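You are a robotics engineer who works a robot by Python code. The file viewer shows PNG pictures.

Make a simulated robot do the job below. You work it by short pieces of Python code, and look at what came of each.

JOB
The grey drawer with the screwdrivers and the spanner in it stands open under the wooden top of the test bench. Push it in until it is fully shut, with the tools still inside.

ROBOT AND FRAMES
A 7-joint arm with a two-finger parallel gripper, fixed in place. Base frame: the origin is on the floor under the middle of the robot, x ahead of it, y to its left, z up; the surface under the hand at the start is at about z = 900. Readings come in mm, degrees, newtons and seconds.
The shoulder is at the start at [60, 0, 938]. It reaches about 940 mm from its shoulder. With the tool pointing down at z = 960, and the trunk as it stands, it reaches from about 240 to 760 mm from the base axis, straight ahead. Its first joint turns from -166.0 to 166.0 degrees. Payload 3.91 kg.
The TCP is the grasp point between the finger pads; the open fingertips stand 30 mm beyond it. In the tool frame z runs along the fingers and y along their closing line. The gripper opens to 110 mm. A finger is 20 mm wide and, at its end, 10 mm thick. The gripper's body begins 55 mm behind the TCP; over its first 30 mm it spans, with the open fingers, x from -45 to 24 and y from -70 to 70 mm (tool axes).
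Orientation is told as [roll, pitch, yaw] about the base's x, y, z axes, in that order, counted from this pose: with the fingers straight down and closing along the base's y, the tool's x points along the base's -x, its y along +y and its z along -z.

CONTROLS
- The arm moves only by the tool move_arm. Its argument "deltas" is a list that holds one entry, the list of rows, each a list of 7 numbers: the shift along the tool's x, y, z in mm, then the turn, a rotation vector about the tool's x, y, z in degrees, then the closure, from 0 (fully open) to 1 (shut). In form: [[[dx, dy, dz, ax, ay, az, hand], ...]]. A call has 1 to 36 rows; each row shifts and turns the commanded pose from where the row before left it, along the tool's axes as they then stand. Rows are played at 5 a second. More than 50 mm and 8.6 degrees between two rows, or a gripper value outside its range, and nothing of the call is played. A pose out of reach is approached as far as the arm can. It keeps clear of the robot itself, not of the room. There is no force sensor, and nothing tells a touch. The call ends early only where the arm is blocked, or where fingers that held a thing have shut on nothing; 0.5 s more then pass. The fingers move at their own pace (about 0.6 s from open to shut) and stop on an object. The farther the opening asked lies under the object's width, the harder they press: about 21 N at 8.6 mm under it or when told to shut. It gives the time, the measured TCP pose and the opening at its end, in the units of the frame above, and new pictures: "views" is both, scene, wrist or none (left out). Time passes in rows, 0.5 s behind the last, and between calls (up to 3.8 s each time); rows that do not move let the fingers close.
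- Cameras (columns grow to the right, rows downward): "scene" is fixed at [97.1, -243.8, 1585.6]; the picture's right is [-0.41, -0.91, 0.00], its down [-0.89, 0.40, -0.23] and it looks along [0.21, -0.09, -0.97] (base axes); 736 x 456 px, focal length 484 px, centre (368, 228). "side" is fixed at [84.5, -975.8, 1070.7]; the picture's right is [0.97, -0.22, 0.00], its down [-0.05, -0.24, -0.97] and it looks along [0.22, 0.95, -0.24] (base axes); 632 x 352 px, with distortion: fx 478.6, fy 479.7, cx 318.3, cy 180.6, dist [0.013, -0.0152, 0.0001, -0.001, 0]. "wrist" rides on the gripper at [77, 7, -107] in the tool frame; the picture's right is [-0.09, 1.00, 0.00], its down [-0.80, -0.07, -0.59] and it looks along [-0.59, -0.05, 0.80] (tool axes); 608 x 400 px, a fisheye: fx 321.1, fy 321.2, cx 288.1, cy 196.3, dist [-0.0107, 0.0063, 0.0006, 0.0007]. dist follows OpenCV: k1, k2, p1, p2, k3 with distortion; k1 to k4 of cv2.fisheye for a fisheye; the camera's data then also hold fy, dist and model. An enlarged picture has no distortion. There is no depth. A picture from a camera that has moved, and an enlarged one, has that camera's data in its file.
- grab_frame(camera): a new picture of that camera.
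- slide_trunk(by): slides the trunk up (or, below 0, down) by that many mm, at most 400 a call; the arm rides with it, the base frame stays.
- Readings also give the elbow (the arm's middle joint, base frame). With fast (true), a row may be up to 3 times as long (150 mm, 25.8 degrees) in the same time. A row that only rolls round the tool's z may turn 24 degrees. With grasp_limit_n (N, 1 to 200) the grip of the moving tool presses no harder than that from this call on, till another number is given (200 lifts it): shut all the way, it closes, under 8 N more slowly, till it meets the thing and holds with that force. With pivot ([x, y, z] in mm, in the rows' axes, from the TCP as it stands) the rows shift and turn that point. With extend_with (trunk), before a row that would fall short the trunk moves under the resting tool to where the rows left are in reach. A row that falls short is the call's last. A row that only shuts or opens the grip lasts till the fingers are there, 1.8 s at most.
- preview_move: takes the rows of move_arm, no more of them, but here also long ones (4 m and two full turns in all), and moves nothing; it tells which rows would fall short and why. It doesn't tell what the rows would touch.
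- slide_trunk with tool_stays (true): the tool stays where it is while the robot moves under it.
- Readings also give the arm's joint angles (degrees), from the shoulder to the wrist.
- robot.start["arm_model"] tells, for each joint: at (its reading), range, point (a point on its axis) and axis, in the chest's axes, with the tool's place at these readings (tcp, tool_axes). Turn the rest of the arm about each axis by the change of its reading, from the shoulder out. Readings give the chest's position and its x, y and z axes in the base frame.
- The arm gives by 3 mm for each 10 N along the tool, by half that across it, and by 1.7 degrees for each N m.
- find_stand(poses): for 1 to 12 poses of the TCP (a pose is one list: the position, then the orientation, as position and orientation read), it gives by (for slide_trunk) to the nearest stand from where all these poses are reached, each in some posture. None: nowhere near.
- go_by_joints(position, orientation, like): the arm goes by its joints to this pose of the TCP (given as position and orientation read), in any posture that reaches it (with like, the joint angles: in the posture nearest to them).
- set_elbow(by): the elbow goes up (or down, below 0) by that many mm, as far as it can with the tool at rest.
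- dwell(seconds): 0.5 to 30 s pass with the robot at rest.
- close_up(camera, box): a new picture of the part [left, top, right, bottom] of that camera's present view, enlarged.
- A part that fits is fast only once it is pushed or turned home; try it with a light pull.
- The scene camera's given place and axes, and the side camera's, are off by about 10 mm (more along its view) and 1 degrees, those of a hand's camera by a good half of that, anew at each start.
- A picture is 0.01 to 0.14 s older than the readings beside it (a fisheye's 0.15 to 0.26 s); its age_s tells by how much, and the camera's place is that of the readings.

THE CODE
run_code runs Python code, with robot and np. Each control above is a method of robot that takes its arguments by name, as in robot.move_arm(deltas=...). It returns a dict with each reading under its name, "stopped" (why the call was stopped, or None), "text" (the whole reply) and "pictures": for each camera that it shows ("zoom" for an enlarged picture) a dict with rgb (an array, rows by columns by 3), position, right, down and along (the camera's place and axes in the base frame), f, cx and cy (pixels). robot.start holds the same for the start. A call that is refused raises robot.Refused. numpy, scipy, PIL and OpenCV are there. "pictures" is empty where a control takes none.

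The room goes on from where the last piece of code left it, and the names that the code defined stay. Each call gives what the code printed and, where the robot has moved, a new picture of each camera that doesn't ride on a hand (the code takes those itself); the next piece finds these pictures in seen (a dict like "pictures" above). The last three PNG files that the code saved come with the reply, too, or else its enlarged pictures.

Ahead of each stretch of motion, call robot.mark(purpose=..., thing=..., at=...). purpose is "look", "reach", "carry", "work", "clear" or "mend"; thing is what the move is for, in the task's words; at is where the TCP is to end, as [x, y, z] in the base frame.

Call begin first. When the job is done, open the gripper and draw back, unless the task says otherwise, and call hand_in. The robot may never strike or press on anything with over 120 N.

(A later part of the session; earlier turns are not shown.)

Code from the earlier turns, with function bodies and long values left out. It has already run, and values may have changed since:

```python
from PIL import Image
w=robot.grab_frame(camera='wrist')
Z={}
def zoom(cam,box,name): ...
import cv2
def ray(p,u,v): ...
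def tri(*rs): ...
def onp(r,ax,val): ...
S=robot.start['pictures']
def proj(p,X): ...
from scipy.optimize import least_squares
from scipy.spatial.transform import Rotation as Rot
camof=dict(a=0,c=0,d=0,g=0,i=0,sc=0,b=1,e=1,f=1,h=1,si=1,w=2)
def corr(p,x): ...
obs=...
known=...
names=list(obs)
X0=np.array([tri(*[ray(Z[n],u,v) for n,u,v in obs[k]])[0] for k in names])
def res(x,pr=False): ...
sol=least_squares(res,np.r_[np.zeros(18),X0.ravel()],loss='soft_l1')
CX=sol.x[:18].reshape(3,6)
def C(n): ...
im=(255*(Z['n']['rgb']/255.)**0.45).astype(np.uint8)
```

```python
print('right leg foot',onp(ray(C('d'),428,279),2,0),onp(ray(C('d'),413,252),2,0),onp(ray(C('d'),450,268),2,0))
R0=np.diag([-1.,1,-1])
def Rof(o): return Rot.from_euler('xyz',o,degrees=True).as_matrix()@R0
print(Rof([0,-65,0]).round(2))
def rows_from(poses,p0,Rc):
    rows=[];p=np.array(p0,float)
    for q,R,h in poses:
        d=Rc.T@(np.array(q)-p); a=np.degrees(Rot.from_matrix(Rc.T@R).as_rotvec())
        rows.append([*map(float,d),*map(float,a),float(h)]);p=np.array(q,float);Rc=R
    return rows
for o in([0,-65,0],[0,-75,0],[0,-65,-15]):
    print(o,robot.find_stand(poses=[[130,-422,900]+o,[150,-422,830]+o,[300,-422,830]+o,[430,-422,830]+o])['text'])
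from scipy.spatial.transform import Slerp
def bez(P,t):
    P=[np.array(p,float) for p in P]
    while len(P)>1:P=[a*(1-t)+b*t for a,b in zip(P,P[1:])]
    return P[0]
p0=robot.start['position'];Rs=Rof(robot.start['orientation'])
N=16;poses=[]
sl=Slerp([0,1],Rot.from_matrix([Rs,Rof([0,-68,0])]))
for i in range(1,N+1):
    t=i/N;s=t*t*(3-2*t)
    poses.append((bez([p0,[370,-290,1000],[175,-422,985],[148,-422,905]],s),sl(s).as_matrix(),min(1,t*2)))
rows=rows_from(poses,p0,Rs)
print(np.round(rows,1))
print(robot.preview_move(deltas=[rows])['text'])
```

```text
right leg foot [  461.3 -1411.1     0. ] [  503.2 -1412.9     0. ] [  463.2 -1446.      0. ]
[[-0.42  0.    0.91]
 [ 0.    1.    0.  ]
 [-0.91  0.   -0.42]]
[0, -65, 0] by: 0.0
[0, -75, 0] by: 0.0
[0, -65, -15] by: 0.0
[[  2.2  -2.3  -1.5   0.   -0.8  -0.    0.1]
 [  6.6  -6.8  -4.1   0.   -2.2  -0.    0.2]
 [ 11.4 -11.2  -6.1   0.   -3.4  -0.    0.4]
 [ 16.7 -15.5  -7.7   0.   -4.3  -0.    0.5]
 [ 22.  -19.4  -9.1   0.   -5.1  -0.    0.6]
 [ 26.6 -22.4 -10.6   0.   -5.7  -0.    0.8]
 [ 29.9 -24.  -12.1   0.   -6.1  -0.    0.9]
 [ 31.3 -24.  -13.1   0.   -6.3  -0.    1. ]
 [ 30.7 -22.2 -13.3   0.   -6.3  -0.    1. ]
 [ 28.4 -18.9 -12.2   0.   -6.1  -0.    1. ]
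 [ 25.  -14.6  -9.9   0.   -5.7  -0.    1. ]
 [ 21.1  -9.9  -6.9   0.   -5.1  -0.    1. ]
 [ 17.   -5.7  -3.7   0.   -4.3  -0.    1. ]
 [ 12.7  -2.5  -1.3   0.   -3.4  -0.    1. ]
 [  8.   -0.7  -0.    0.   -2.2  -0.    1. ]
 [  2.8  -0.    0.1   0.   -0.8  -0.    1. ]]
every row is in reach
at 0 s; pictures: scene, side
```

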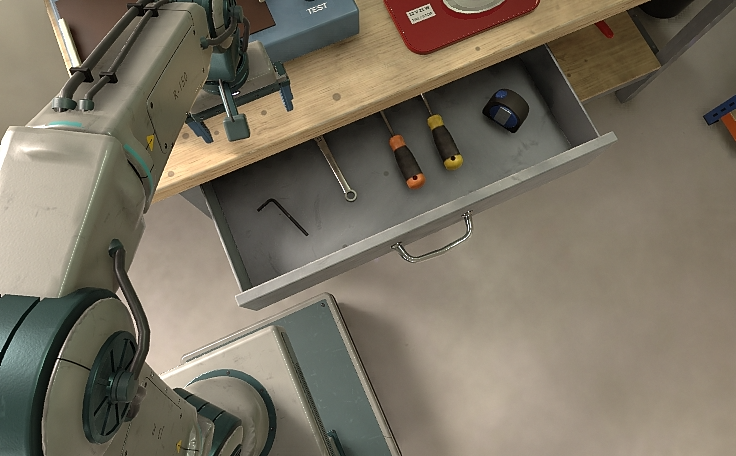

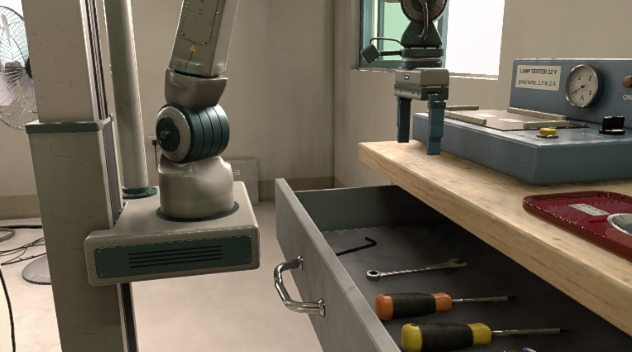

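```python
Rp=Rof([0,-70,0])
N=16;poses=[]
sl=Slerp([0,1],Rot.from_matrix([Rs,Rp]))
A=[152,-515,925]
for i in range(1,N+1):
    t=i/N;s=t*t*(3-2*t)
    poses.append((bez([p0,[345,-315,985],[190,-480,975],A],s),sl(s).as_matrix(),min(1,t*2)))
rows=rows_from(poses,p0,Rs)
rest=[([140,-530,800],Rp,1),([170,-530,775],Rp,1),([300,-530,775],Rp,1),([450,-530,775],Rp,1)]
pv=robot.preview_move(deltas=[rows_from(poses+rest,p0,Rs)]);print(pv['text'])
print(max(np.linalg.norm(r[:3]) for r in rows))
if 'every row is in reach' in pv['text']:
    robot.mark(purpose='reach',thing='grey drawer',at=A)
    r=robot.move_arm(deltas=[rows],views='wrist');print(r['text'])
    Z['w1']=r['pictures']['wrist'];camof['w1']=2
    Image.fromarray(Z['w1']['rgb']).resize((1216,800),Image.LANCZOS).save('w.png')
```

```text
every row is in reach
45.02272095757983
time_s: 3.5
position: [152.0, -517.4, 928.0]
orientation: [-0.5, -69.8, 0.5]
grip_width: 0.0
joint angles: [105.2, 36.3, 5.7, 99.6, 66.0, 80.3, -135.6]
elbow: [-3.1, -248.6, 1223.0]
joints allow a turn about the tool's z of: [310.0, -40.0]
trunk travel left (down, up): [-383.0, 227.0]
chest position: [0.4, -0.6, 938.1]
chest axes: [[1.0, 0.0, 0.0], [0.0, 1.0, 0.0], [0.0, 0.0, 1.0]]
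at 4 s; pictures: scene, side, w.png
```

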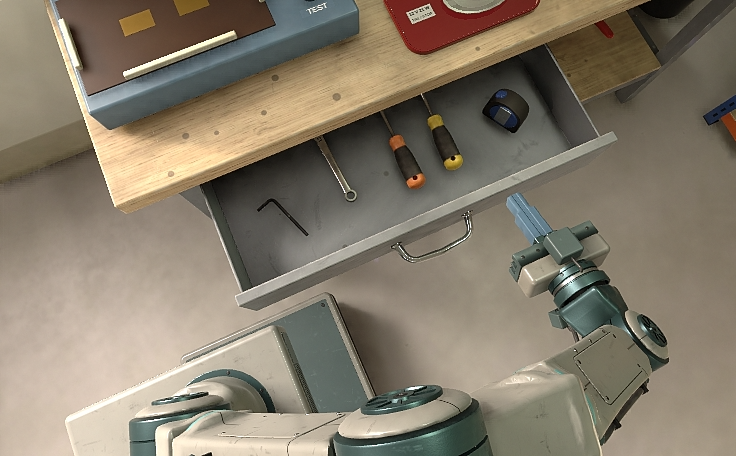

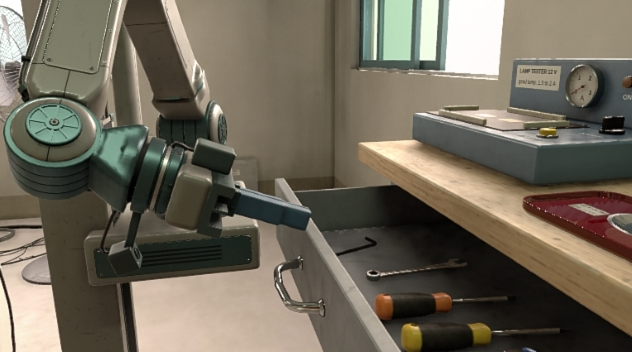

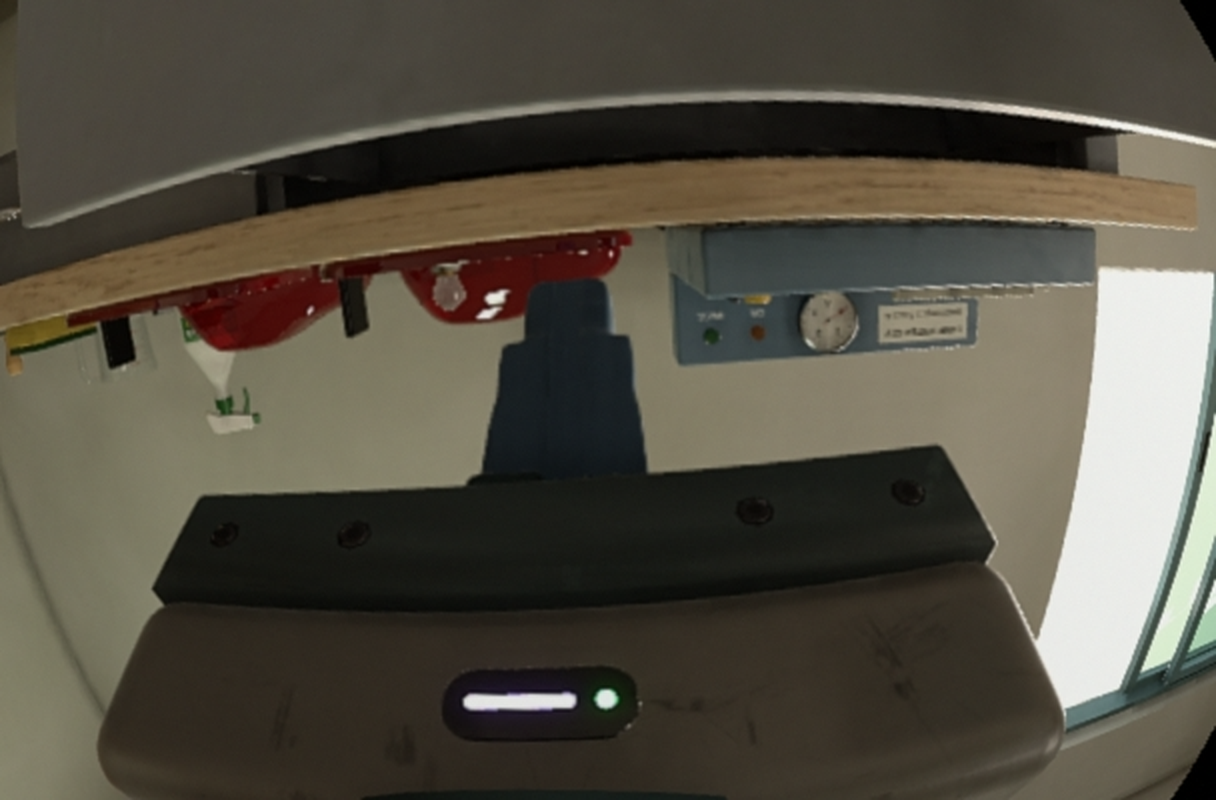

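```python
g=robot.grab_frame(camera='wrist');print(g.keys());print({a:b for a,b in g['pictures']['wrist'].items() if a!='rgb'})
def bright(n,gam=.5,rot=False,k=2):
    im=(255*(Z[n]['rgb']/255.)**gam).astype(np.uint8)
    im=cv2.resize(im,None,fx=k,fy=k,interpolation=cv2.INTER_CUBIC);Image.fromarray(im).save(n+'.png')
zoom('wrist',[90,50,210,140],'p');camof['p']=2;bright('p',k=1.5)
zoom('wrist',[480,40,605,125],'q');camof['q']=2;bright('q',k=1.5)
zoom('side',[70,110,340,290],'r');camof['r']=1;bright('r',.8)
```

```text
dict_keys(['stopped', 'text', 'taken', 'pictures'])
{'position': array([  25.4, -510.7,  890.9]), 'right': array([0.0336, 0.9964, 0.0788]), 'down': array([-0.2799, -0.0663,  0.9577]), 'along': array([ 0.9595, -0.0543,  0.2766]), 'f': 321.1, 'cx': 288.1, 'cy': 196.3, 'fy': 321.2, 'dist': array([-0.0107,  0.0063,  0.0006,  0.0007]), 'model': 'fisheye', 'age_s': 0.181}
p (608, 608, 3) {'position': array([  25.4, -510.7,  890.9]), 'right': array([0.0336, 0.9964, 0.0788]), 'down': array([-0.2799, -0.0663,  0.9577]), 'along': array([ 0.9595, -0.0543,  0.2766]), 'f': 1150.4, 'cx': 896.7, 'cy': 739.1, 'age_s': 0.181}
q (608, 608, 3) {'position': array([  25.4, -510.7,  890.9]), 'right': array([0.0336, 0.9964, 0.0788]), 'down': array([-0.2799, -0.0663,  0.9577]), 'along': array([ 0.9595, -0.0543,  0.2766]), 'f': 567.5, 'cx': -396.0, 'cy': 624.8, 'age_s': 0.181}
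r (351, 632, 3) {'position': array([  84.5, -975.8, 1070.7]), 'right': array([ 0.9748, -0.2229,  0.    ]), 'down': array([-0.0542, -0.2369, -0.97  ]), 'along': array([ 0.2162,  0.9456, -0.243 ]), 'f': 936.1, 'cx': 536.5, 'cy': 137.6, 'age_s': 0.124}
at 4 s; pictures: p.png, q.png, r.png
```

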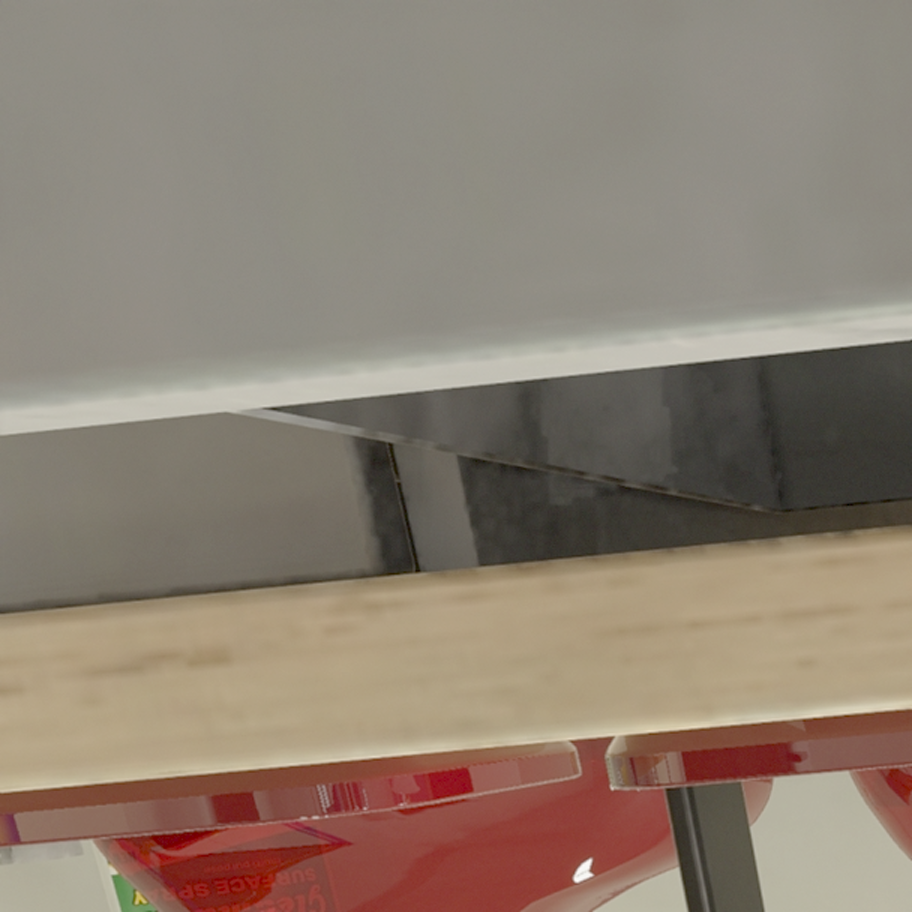

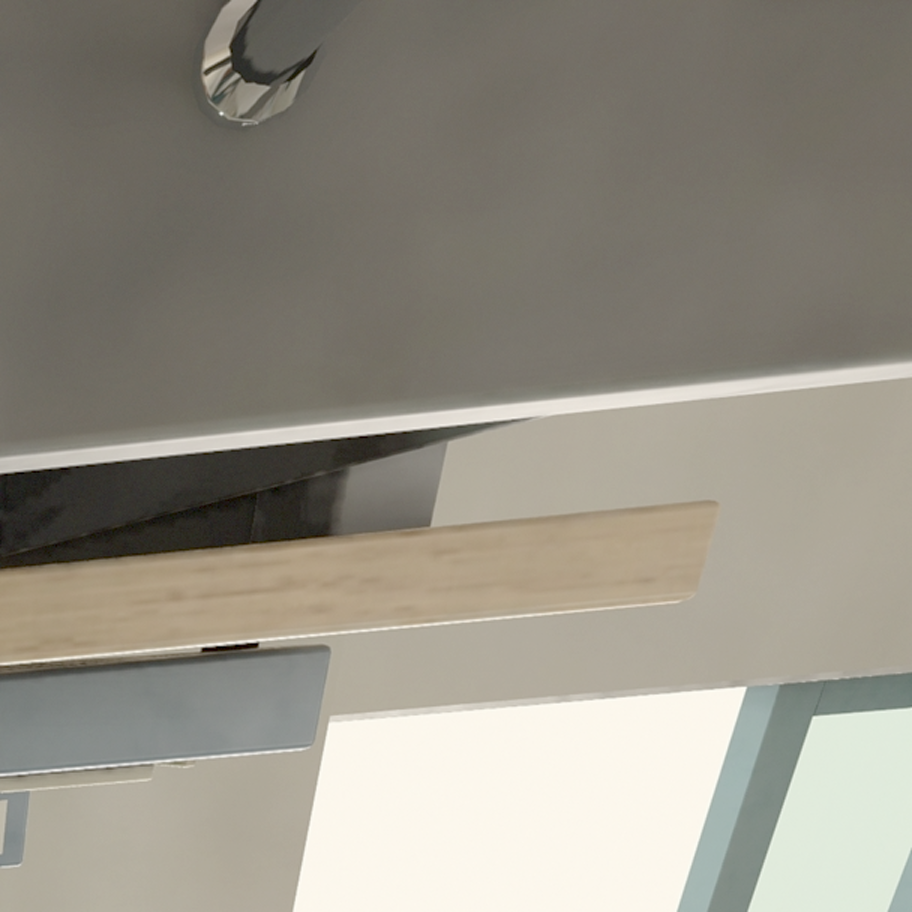

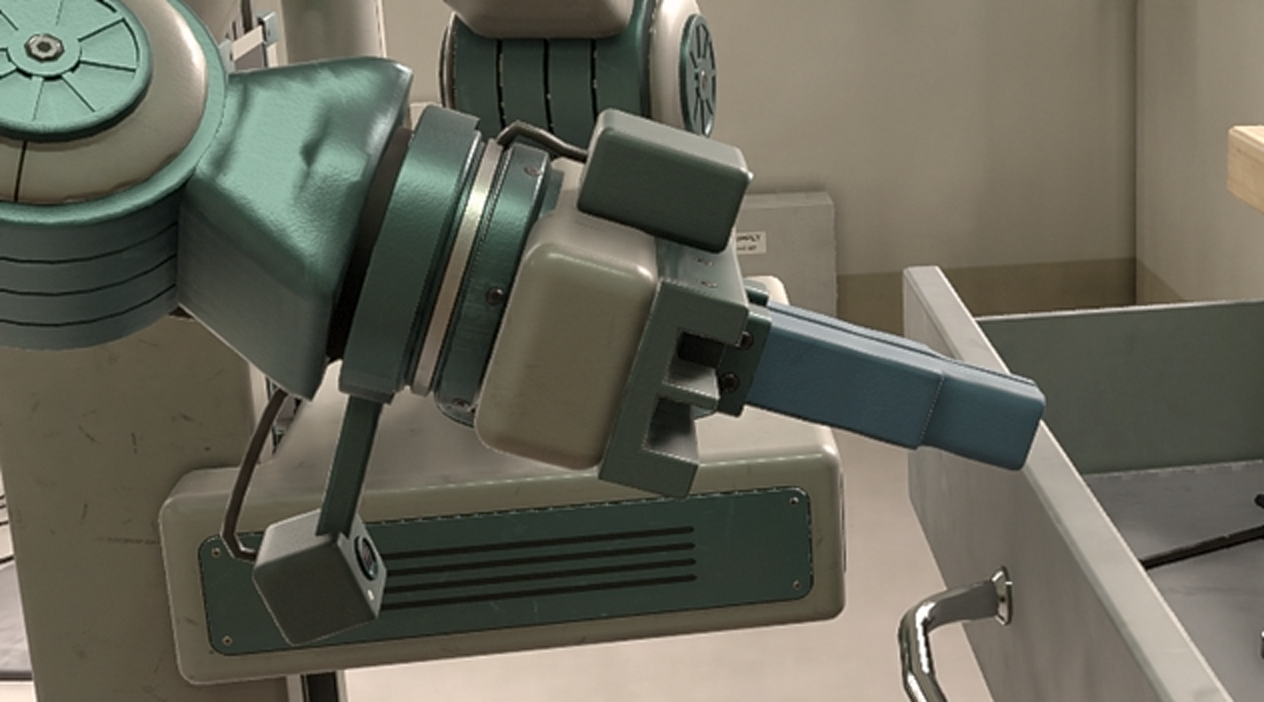

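```python
def CW(p,o):
    M=Rof(o)@Rs.T
    return corr(p,np.r_[M@CX[2][:3],M@CX[2][3:]])
o1=r['orientation']
for nm,F in(('raw',lambda p:p),('corr',lambda p:CW(p,o1))):
    print(nm)
    P,Q,W=F(Z['p']),F(Z['q']),F(Z['w1'])
    print(' footL',onp(ray(Q,258/1.5,55/1.5),0,204))
    print(' bench corner low',onp(ray(Q,718/1.5,501/1.5),0,399),'top',onp(ray(Q,693/1.5,600/1.5),0,399))
    print(' front right top',onp(ray(W,11,111),0,205))
    print(' leg',onp(ray(Q,438/1.5,490/1.5),0,460))
    print(' wall R top', [onp(ray(P,u/1.5,v/1.5),1,-720) for u,v in((270,411),(460,452),(780,510))])
    for y in(-726,-730,-735):print(' housing inner edge',onp(ray(P,470/1.5,510/1.5),1,y))
    for y in(-738,-745,-750):print(' housing outer edge',onp(ray(P,404/1.5,510/1.5),1,y))
    for y in(-111,-103,-95):print(' housing L',onp(ray(Q,255/1.5,515/1.5),1,y),onp(ray(Q,340/1.5,500/1.5),1,y))
tip=np.array(r['position'])+Rof(o1)@[-10,-10,30];print(proj(C('r'),tip)*2,proj(C('r'),np.array(r['position'])+Rof(o1)@[10,-10,30])*2)
```

```text
raw
 footL [ 204.  -369.9  802.2]
 bench corner low [399.  -20.4 860.9] top [399.  -18.1 896.4]
 front right top [ 205.  -729.2  859.4]
 leg [460.  -60.5 841.3]
 wall R top [array([ 365. , -720. ,  839.3]), array([ 431.8, -720. ,  841.2]), array([ 637.4, -720. ,  843.2])]
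 housing inner edge [ 442.5 -726.   852.5]
 housing inner edge [ 450.3 -730.   851.8]
 housing inner edge [ 460.  -735.   850.9]
 housing outer edge [ 436.1 -738.   851.9]
 housing outer edge [ 448.7 -745.   850.7]
 housing outer edge [ 457.7 -750.   849.8]
 housing L [ 490.7 -111.   841.7] [ 450.1 -111.   842.9]
 housing L [ 500.  -103.   840.7] [ 458.6 -103.   842. ]
 housing L [509.3 -95.  839.7] [467.1 -95.  841. ]
corr
 footL [ 204.  -358.4  796.7]
 bench corner low [399.   -6.3 861.6] top [399.   -4.3 897.9]
 front right top [ 205.  -739.5  854.3]
 leg [460.  -48.7 841.2]
 wall R top [array([ 358.5, -720. ,  835.1]), array([ 425.8, -720. ,  836.8]), array([ 632.2, -720. ,  838.4])]
 housing inner edge [ 436.3 -726.   848.2]
 housing inner edge [ 444.  -730.   847.5]
 housing inner edge [ 453.7 -735.   846.5]
 housing outer edge [ 429.6 -738.   847.5]
 housing outer edge [ 442.1 -745.   846.2]
 housing outer edge [ 451.1 -750.   845.3]
 housing L [ 478.7 -111.   842.4] [ 438.2 -111.   843.8]
 housing L [ 488.  -103.   841.4] [ 446.8 -103.   842.8]
 housing L [497.4 -95.  840.4] [455.3 -95.  841.9]
[1048.6800883   391.31341901] [1022.47075303  464.21095873]
at 4 s; pictures: none, as the robot has not moved
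```

```python
print(Z['w1']['position'])
B=[166,-530,776]
ts=np.linspace(0,1,400);cur=np.array([bez([A,[138,-530,860],[130,-530,776],B],t) for t in ts])
L=np.r_[0,np.cumsum(np.linalg.norm(np.diff(cur,axis=0),axis=1))]
st=np.array([10,22,30,31,27,20,14,10,7.]);st=np.cumsum(st)/st.sum()*L[-1]
pts=[np.array([np.interp(s,L,cur[:,k]) for k in range(3)]) for s in st]
steps=np.array([6,6,7,9,11,13]+[14]*9+[12,9,6,3],float);steps*= (374-B[0])/steps.sum()
push=[np.array([x,-530,776]) for x in B[0]+np.cumsum(steps)]
rows1=rows_from([(q,Rp,1) for q in pts],A,Rp)
rows2=rows_from([(q,Rp,1) for q in push],B,Rp)
pv=robot.preview_move(deltas=[rows1+rows2]);print(pv['text'])
if 'every row is in reach' in pv['text']:
    robot.mark(purpose='reach',thing='grey drawer',at=B)
    r=robot.move_arm(deltas=[rows1]);print(r['text'])
    if r['stopped'] is None and np.linalg.norm(np.array(r['position'])-B)<8:
        robot.mark(purpose='work',thing='grey drawer',at=[374,-530,776])
        r=robot.move_arm(deltas=[rows2],views='wrist');print(r['text'])
        Z['w2']=r['pictures']['wrist']
        Image.fromarray(Z['w2']['rgb']).resize((1216,800),Image.LANCZOS).save('w.png')
```

```text
[  25.4 -510.7  890.9]
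every row is in reach
time_s: 5.8
position: [164.5, -530.5, 776.4]
orientation: [-0.3, -69.9, 0.4]
grip_width: 0.0
joint angles: [104.0, 54.2, 6.4, 95.9, 68.1, 73.4, -148.3]
elbow: [-16.2, -319.5, 1130.9]
joints allow a turn about the tool's z of: [320.0, -50.0]
trunk travel left (down, up): [-383.0, 227.0]
chest position: [0.3, -0.7, 938.1]
chest axes: [[1.0, 0.0, 0.0001], [0.0, 1.0, 0.0002], [-0.0001, -0.0002, 1.0]]
time_s: 10.0
position: [374.0, -530.3, 776.9]
orientation: [-0.1, -69.7, 0.1]
grip_width: 0.0
joint angles: [88.0, 55.7, 15.3, 94.3, 81.3, 56.5, -145.7]
elbow: [81.3, -334.4, 1122.6]
joints allow a turn about the tool's z of: [310.0, -120.0]
trunk travel left (down, up): [-383.0, 227.0]
chest position: [0.3, -0.8, 938.1]
chest axes: [[1.0, 0.0, 0.0001], [0.0, 1.0, 0.0002], [-0.0001, -0.0002, 1.0]]
at 10 s; pictures: scene, side, w.png
```

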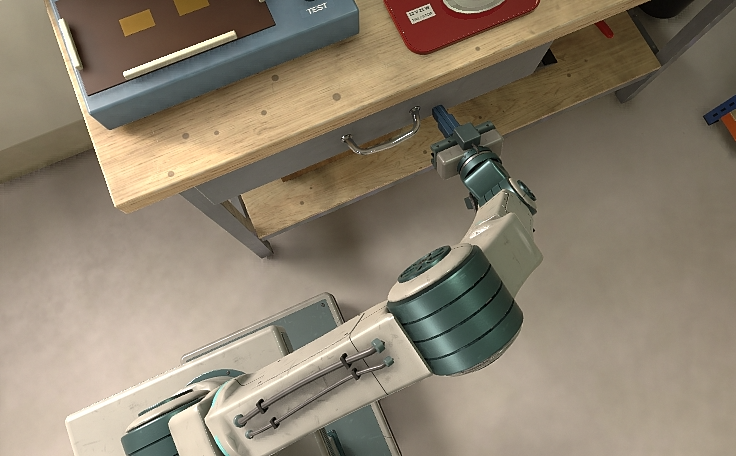

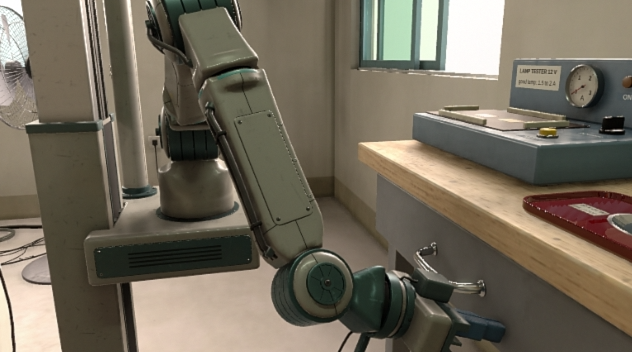

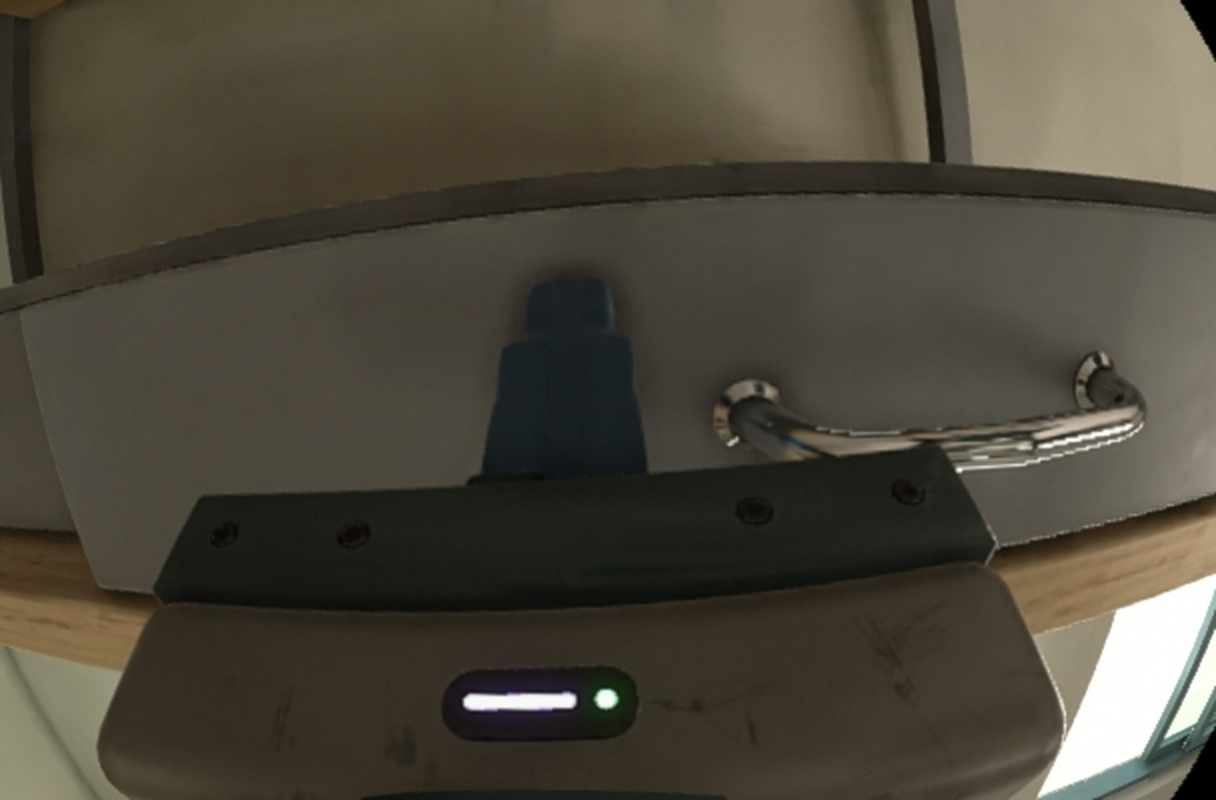

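```python
o2=r['orientation']
zoom('wrist',[0,120,110,320],'s');bright('s',k=1.5)
zoom('side',[355,165,515,295],'t');camof['t']=1;bright('t',.6)
zoom('scene',[500,20,600,95],'u');camof['u']=0;bright('u',.6)
```

```text
s (608, 608, 3) {'position': array([ 246.7, -525.8,  740.9]), 'right': array([0.0318, 0.9962, 0.0818]), 'down': array([-0.2807, -0.0697,  0.9572]), 'along': array([ 0.9593, -0.0534,  0.2774]), 'f': 652.4, 'cx': 953.5, 'cy': 224.5, 'age_s': 0.201}
t (351, 632, 3) {'position': array([  84.5, -975.8, 1070.7]), 'right': array([ 0.9748, -0.2229,  0.    ]), 'down': array([-0.0542, -0.2369, -0.97  ]), 'along': array([ 0.2162,  0.9456, -0.243 ]), 'f': 1296.5, 'cx': -0.1, 'cy': 42.0, 'age_s': 0.112}
u (456, 736, 3) {'position': array([  97.1, -243.8, 1585.6]), 'right': array([-0.4083, -0.9129,  0.    ]), 'down': array([-0.8893,  0.3977, -0.2257]), 'along': array([ 0.206 , -0.0922, -0.9742]), 'f': 2942.9, 'cx': -738.6, 'cy': 1264.6, 'age_s': 0.097}
at 10 s; pictures: s.png, t.png, u.png
```

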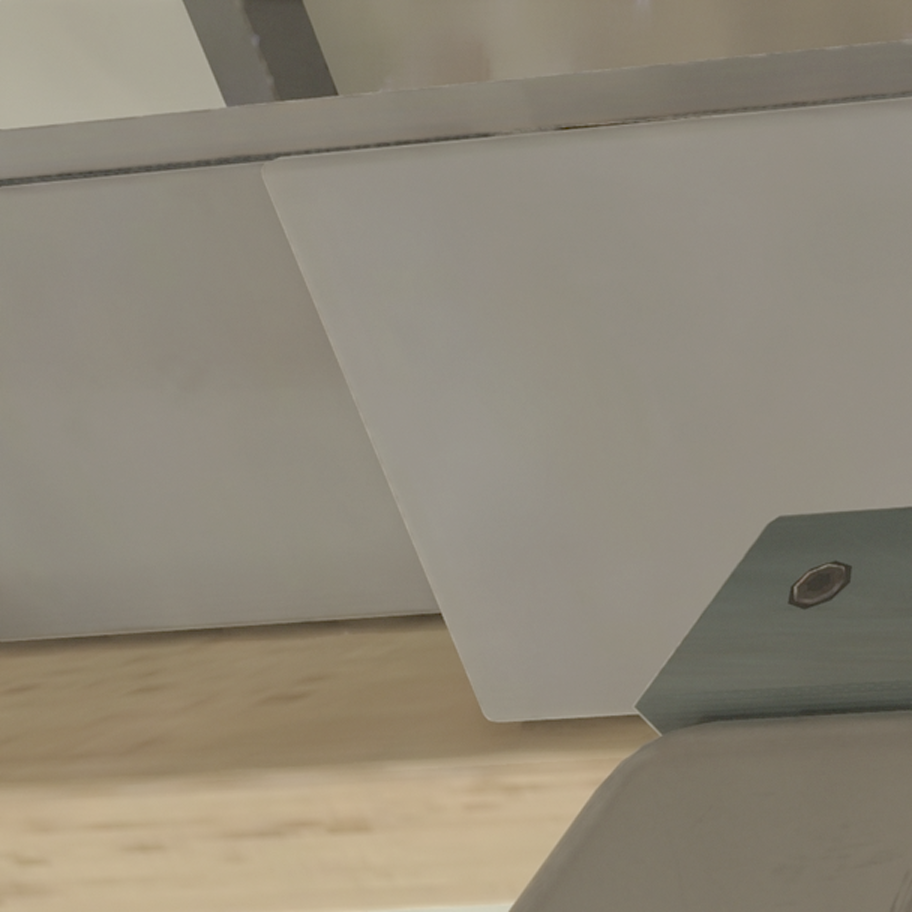

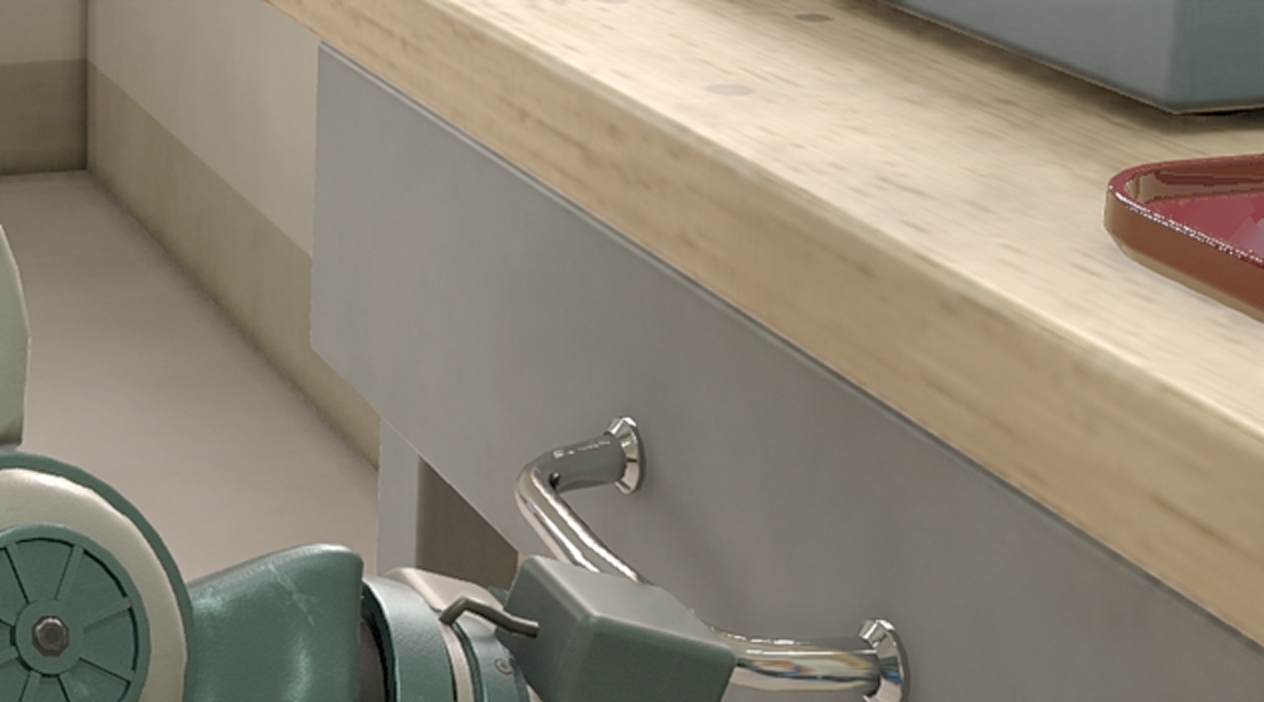

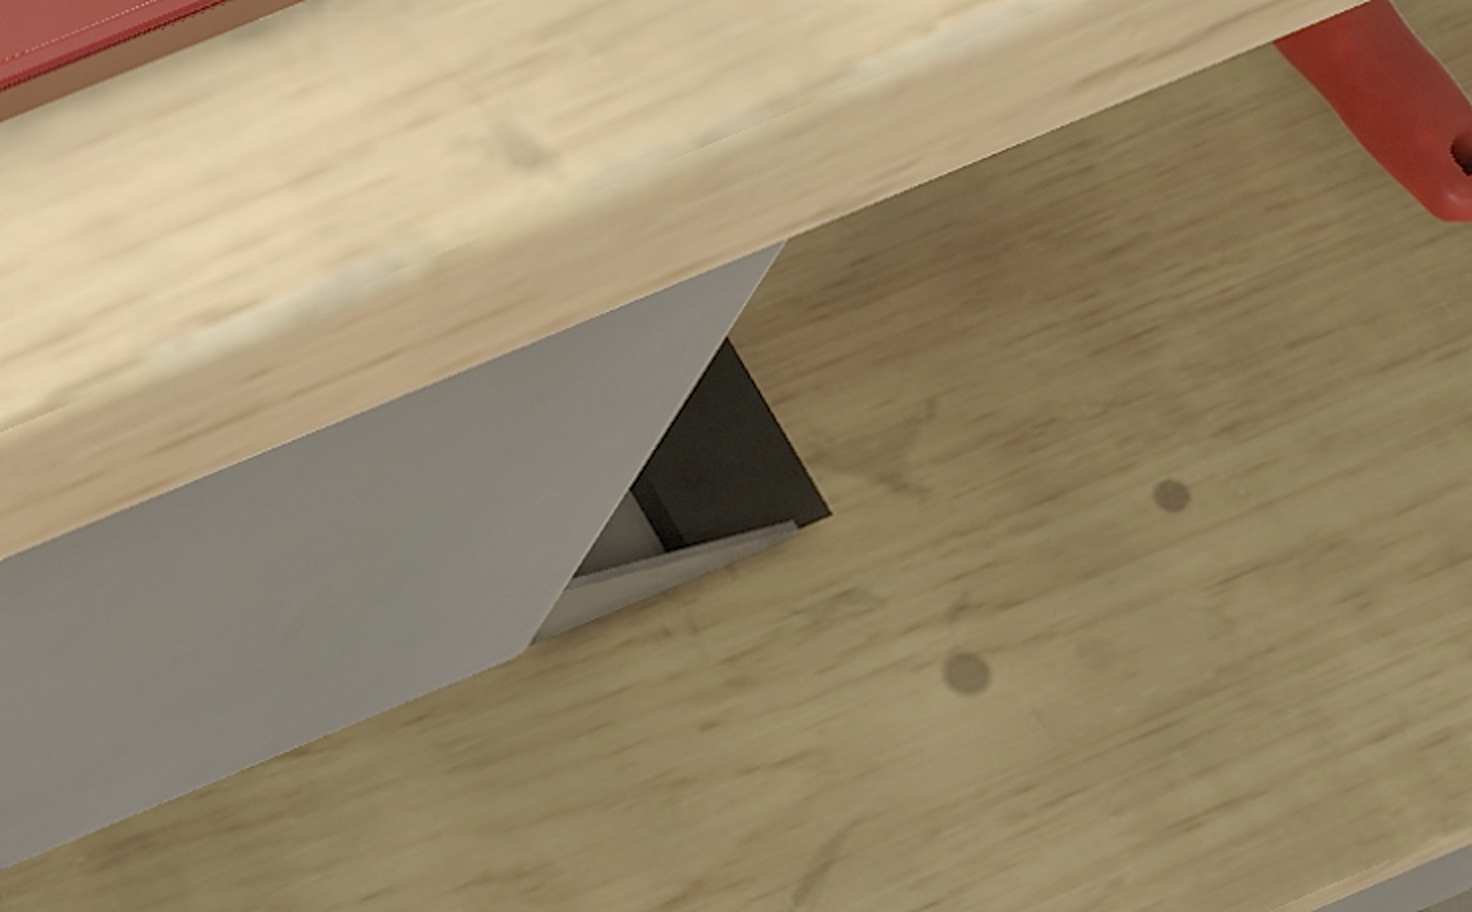

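```python
P=CW(Z['s'],o2);print(P['position'])
xf=onp(ray(C('t'),310/2,345/2),1,-103.2);print('face by side cam',xf, onp(ray(C('t'),628/2,455/2),1,-357))
print('face by scene',onp(ray(C('u'),526/2,650/2),2,738))
def h(uv,x=405.5):return onp(ray(P,uv[0]/1.5,uv[1]/1.5),0,x)
a,b,c,d=h((280,157)),h((500,722)),h((240,165)),h((430,613))
print(a,b,c,d)
k=(b[2]-a[2])/(d[2]-c[2]);print(k,P['position'][0]+k*(405.5-P['position'][0]))
```

```text
[ 236.48997146 -522.35613773  739.90640409]
face by side cam [ 406.  -103.2  740.8] [ 405.8 -357.   797.7]
face by scene [ 407.8 -740.9  738. ]
[ 405.5 -734.   738.8] [ 405.5 -736.3  857.1] [ 405.5 -742.   739.6] [ 405.5 -741.6  830.6]
1.3000000000000007 456.20300856264714
at 10 s; pictures: none, as the robot has not moved
```

```python
cmd=np.array([374.,-530,776])
def push_by(steps):
    global cmd,r
    pts=[cmd+[s,0,0] for s in np.cumsum(steps)]
    robot.mark(purpose='work',thing='grey drawer',at=pts[-1].tolist())
    r=robot.move_arm(deltas=[rows_from([(q,Rp,1) for q in pts],cmd,Rp)],views='wrist');cmd=pts[-1]
    print('cmd',cmd);print(r['text'])
push_by([5,9,10,9,6,4,3])
zoom('wrist',[0,120,110,320],'s2');bright('s2',k=1.5)
zoom('side',[355,165,515,295],'t2');camof['t2']=1;bright('t2',.6)
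zoom('scene',[500,20,600,95],'u2');camof['u2']=0;bright('u2',.6)
```

```text
cmd [ 420. -530.  776.]
time_s: 11.9
position: [420.9, -528.9, 777.2]
orientation: [-0.3, -69.9, 0.3]
grip_width: 0.0
joint angles: [84.2, 57.1, 16.9, 91.7, 83.6, 53.1, -144.7]
elbow: [109.9, -337.5, 1115.8]
joints allow a turn about the tool's z of: [310.0, -30.0]
trunk travel left (down, up): [-383.0, 227.0]
chest position: [0.4, -0.7, 938.1]
chest axes: [[1.0, 0.0004, 0.0], [-0.0004, 1.0, 0.0002], [0.0, -0.0002, 1.0]]
s2 (608, 608, 3) {'position': array([ 293.6, -523.5,  739.8]), 'right': array([0.0309, 0.9962, 0.0819]), 'down': array([-0.2834, -0.0699,  0.9565]), 'along': array([ 0.9585, -0.0527,  0.2802]), 'f': 652.4, 'cx': 953.5, 'cy': 224.5, 'age_s': 0.205}
t2 (351, 632, 3) {'position': array([  84.5, -975.8, 1070.7]), 'right': array([ 0.9748, -0.2229,  0.    ]), 'down': array([-0.0542, -0.2369, -0.97  ]), 'along': array([ 0.2162,  0.9456, -0.243 ]), 'f': 1296.5, 'cx': -0.1, 'cy': 42.0, 'age_s': 0.115}
u2 (456, 736, 3) {'position': array([  97.1, -243.8, 1585.6]), 'right': array([-0.4083, -0.9129,  0.    ]), 'down': array([-0.8893,  0.3977, -0.2257]), 'along': array([ 0.206 , -0.0922, -0.9742]), 'f': 2942.9, 'cx': -738.6, 'cy': 1264.6, 'age_s': 0.1}
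at 12 s; pictures: scene, side, s2.png, t2.png, u2.png
```

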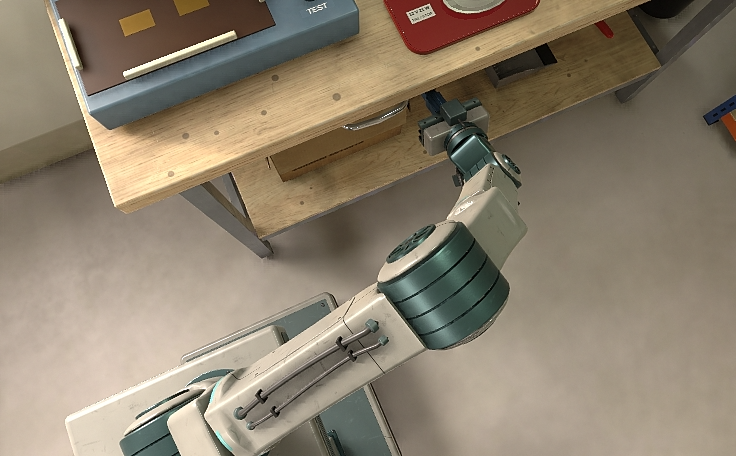

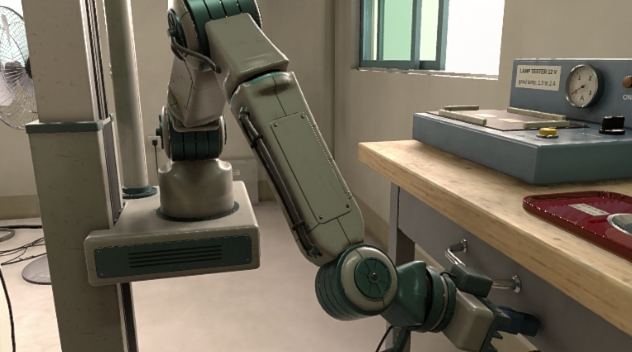

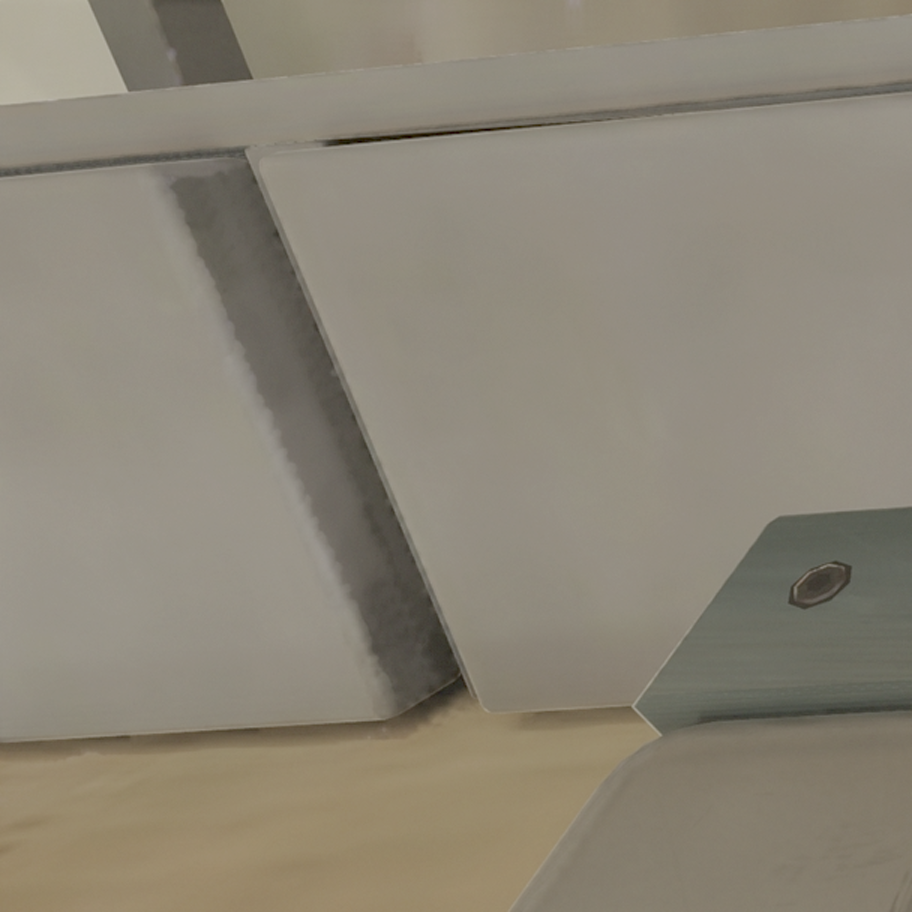

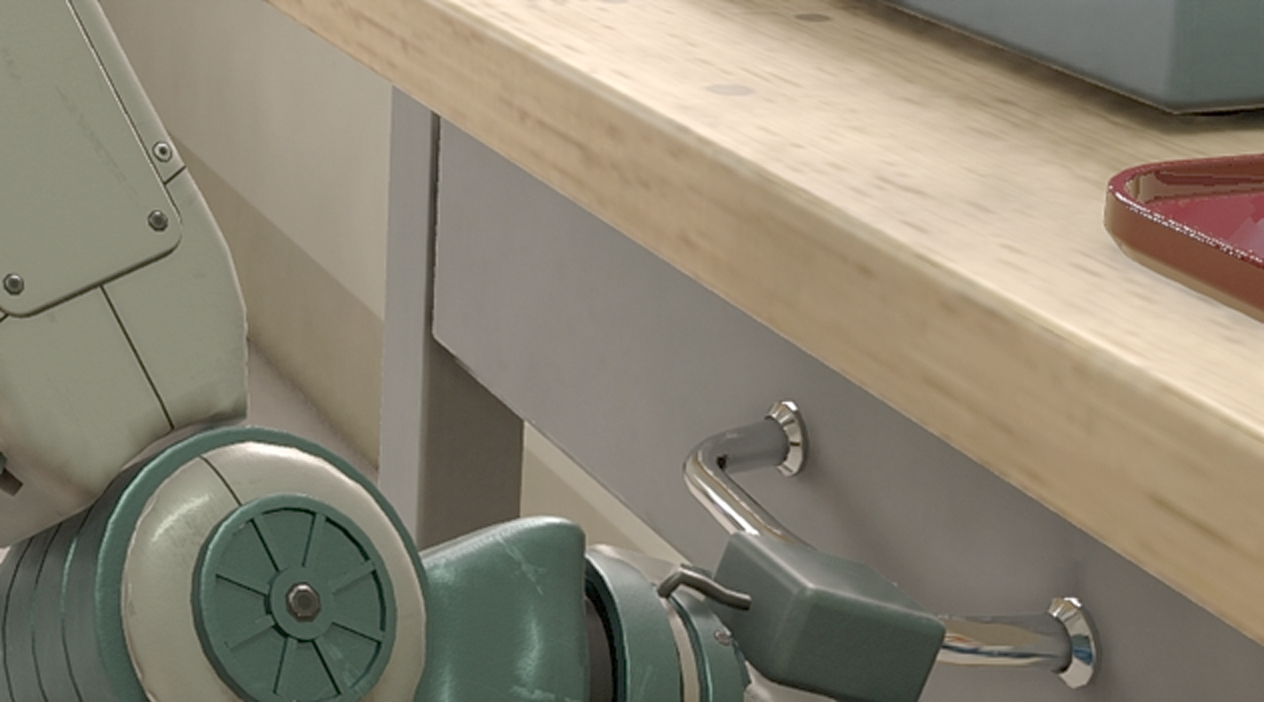

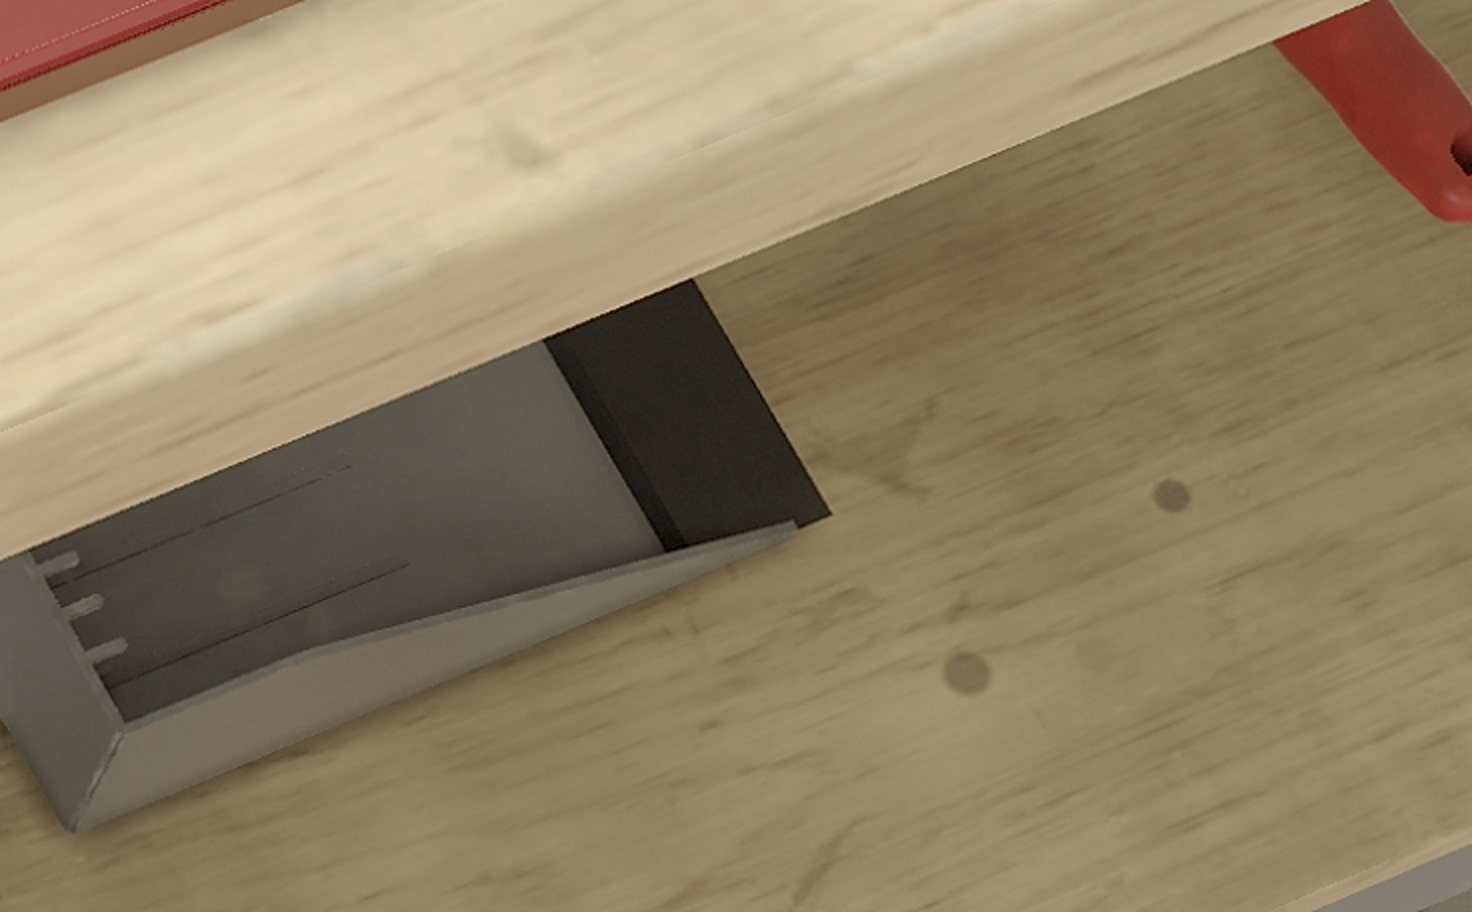

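```python
print('face',onp(ray(C('t2'),433/2,335/2),1,-103.2), onp(ray(C('t2'),790/2,438/2),1,-357))
push_by([3,3,2,1])
zoom('wrist',[0,120,110,320],'s3');bright('s3',k=1.5)
zoom('side',[355,165,515,295],'t3');camof['t3']=1;bright('t3',.6)
def shift(a,b,box=(372,194,412,244)):
    A_=cv2.resize(cv2.cvtColor(Z[a]['rgb'],cv2.COLOR_RGB2GRAY),None,fx=4,fy=4,interpolation=cv2.INTER_CUBIC)
    B_=cv2.resize(cv2.cvtColor(Z[b]['rgb'],cv2.COLOR_RGB2GRAY),None,fx=4,fy=4,interpolation=cv2.INTER_CUBIC)
    l,t,rr,bb=[4*v for v in box]
    m=cv2.matchTemplate(B_,A_[t:bb,l:rr],cv2.TM_CCOEFF_NORMED);_,mx,_,loc=cv2.minMaxLoc(m)
    du,dv=(loc[0]-l)/4,(loc[1]-t)/4
    return mx,du,dv,onp(ray(C(a),395+du,219+dv),1,-357)
print(shift('t2','t3'))
```

```text
face [ 454.8 -103.2  740.7] [ 454.7 -357.   798.2]
cmd [ 429. -530.  776.]
time_s: 12.9
position: [422.8, -529.3, 777.1]
orientation: [0.0, -69.7, 0.3]
grip_width: 0.0
joint angles: [83.7, 57.2, 16.8, 91.3, 83.4, 52.8, -144.3]
elbow: [104.9, -339.1, 1113.7]
joints allow a turn about the tool's z of: [310.0, -30.0]
trunk travel left (down, up): [-383.0, 227.0]
chest position: [-1.6, 0.3, 938.2]
chest axes: [[1.0, -0.0016, 0.0011], [0.0016, 1.0, -0.0002], [-0.0011, 0.0002, 1.0]]
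s3 (608, 608, 3) {'position': array([ 296.4, -523.8,  741.3]), 'right': array([0.0295, 0.9962, 0.0823]), 'down': array([-0.2792, -0.0709,  0.9576]), 'along': array([ 0.9598, -0.0513,  0.276 ]), 'f': 652.4, 'cx': 953.5, 'cy': 224.5, 'age_s': 0.173}
t3 (351, 632, 3) {'position': array([  84.5, -975.8, 1070.7]), 'right': array([ 0.9748, -0.2229,  0.    ]), 'down': array([-0.0542, -0.2369, -0.97  ]), 'along': array([ 0.2162,  0.9456, -0.243 ]), 'f': 1296.5, 'cx': -0.1, 'cy': 42.0, 'age_s': 0.117}
(0.9936102032661438, 0.0, 0.0, array([ 454.7, -357. ,  798.2]))
at 13 s; pictures: scene, side, s3.png, t3.png
```

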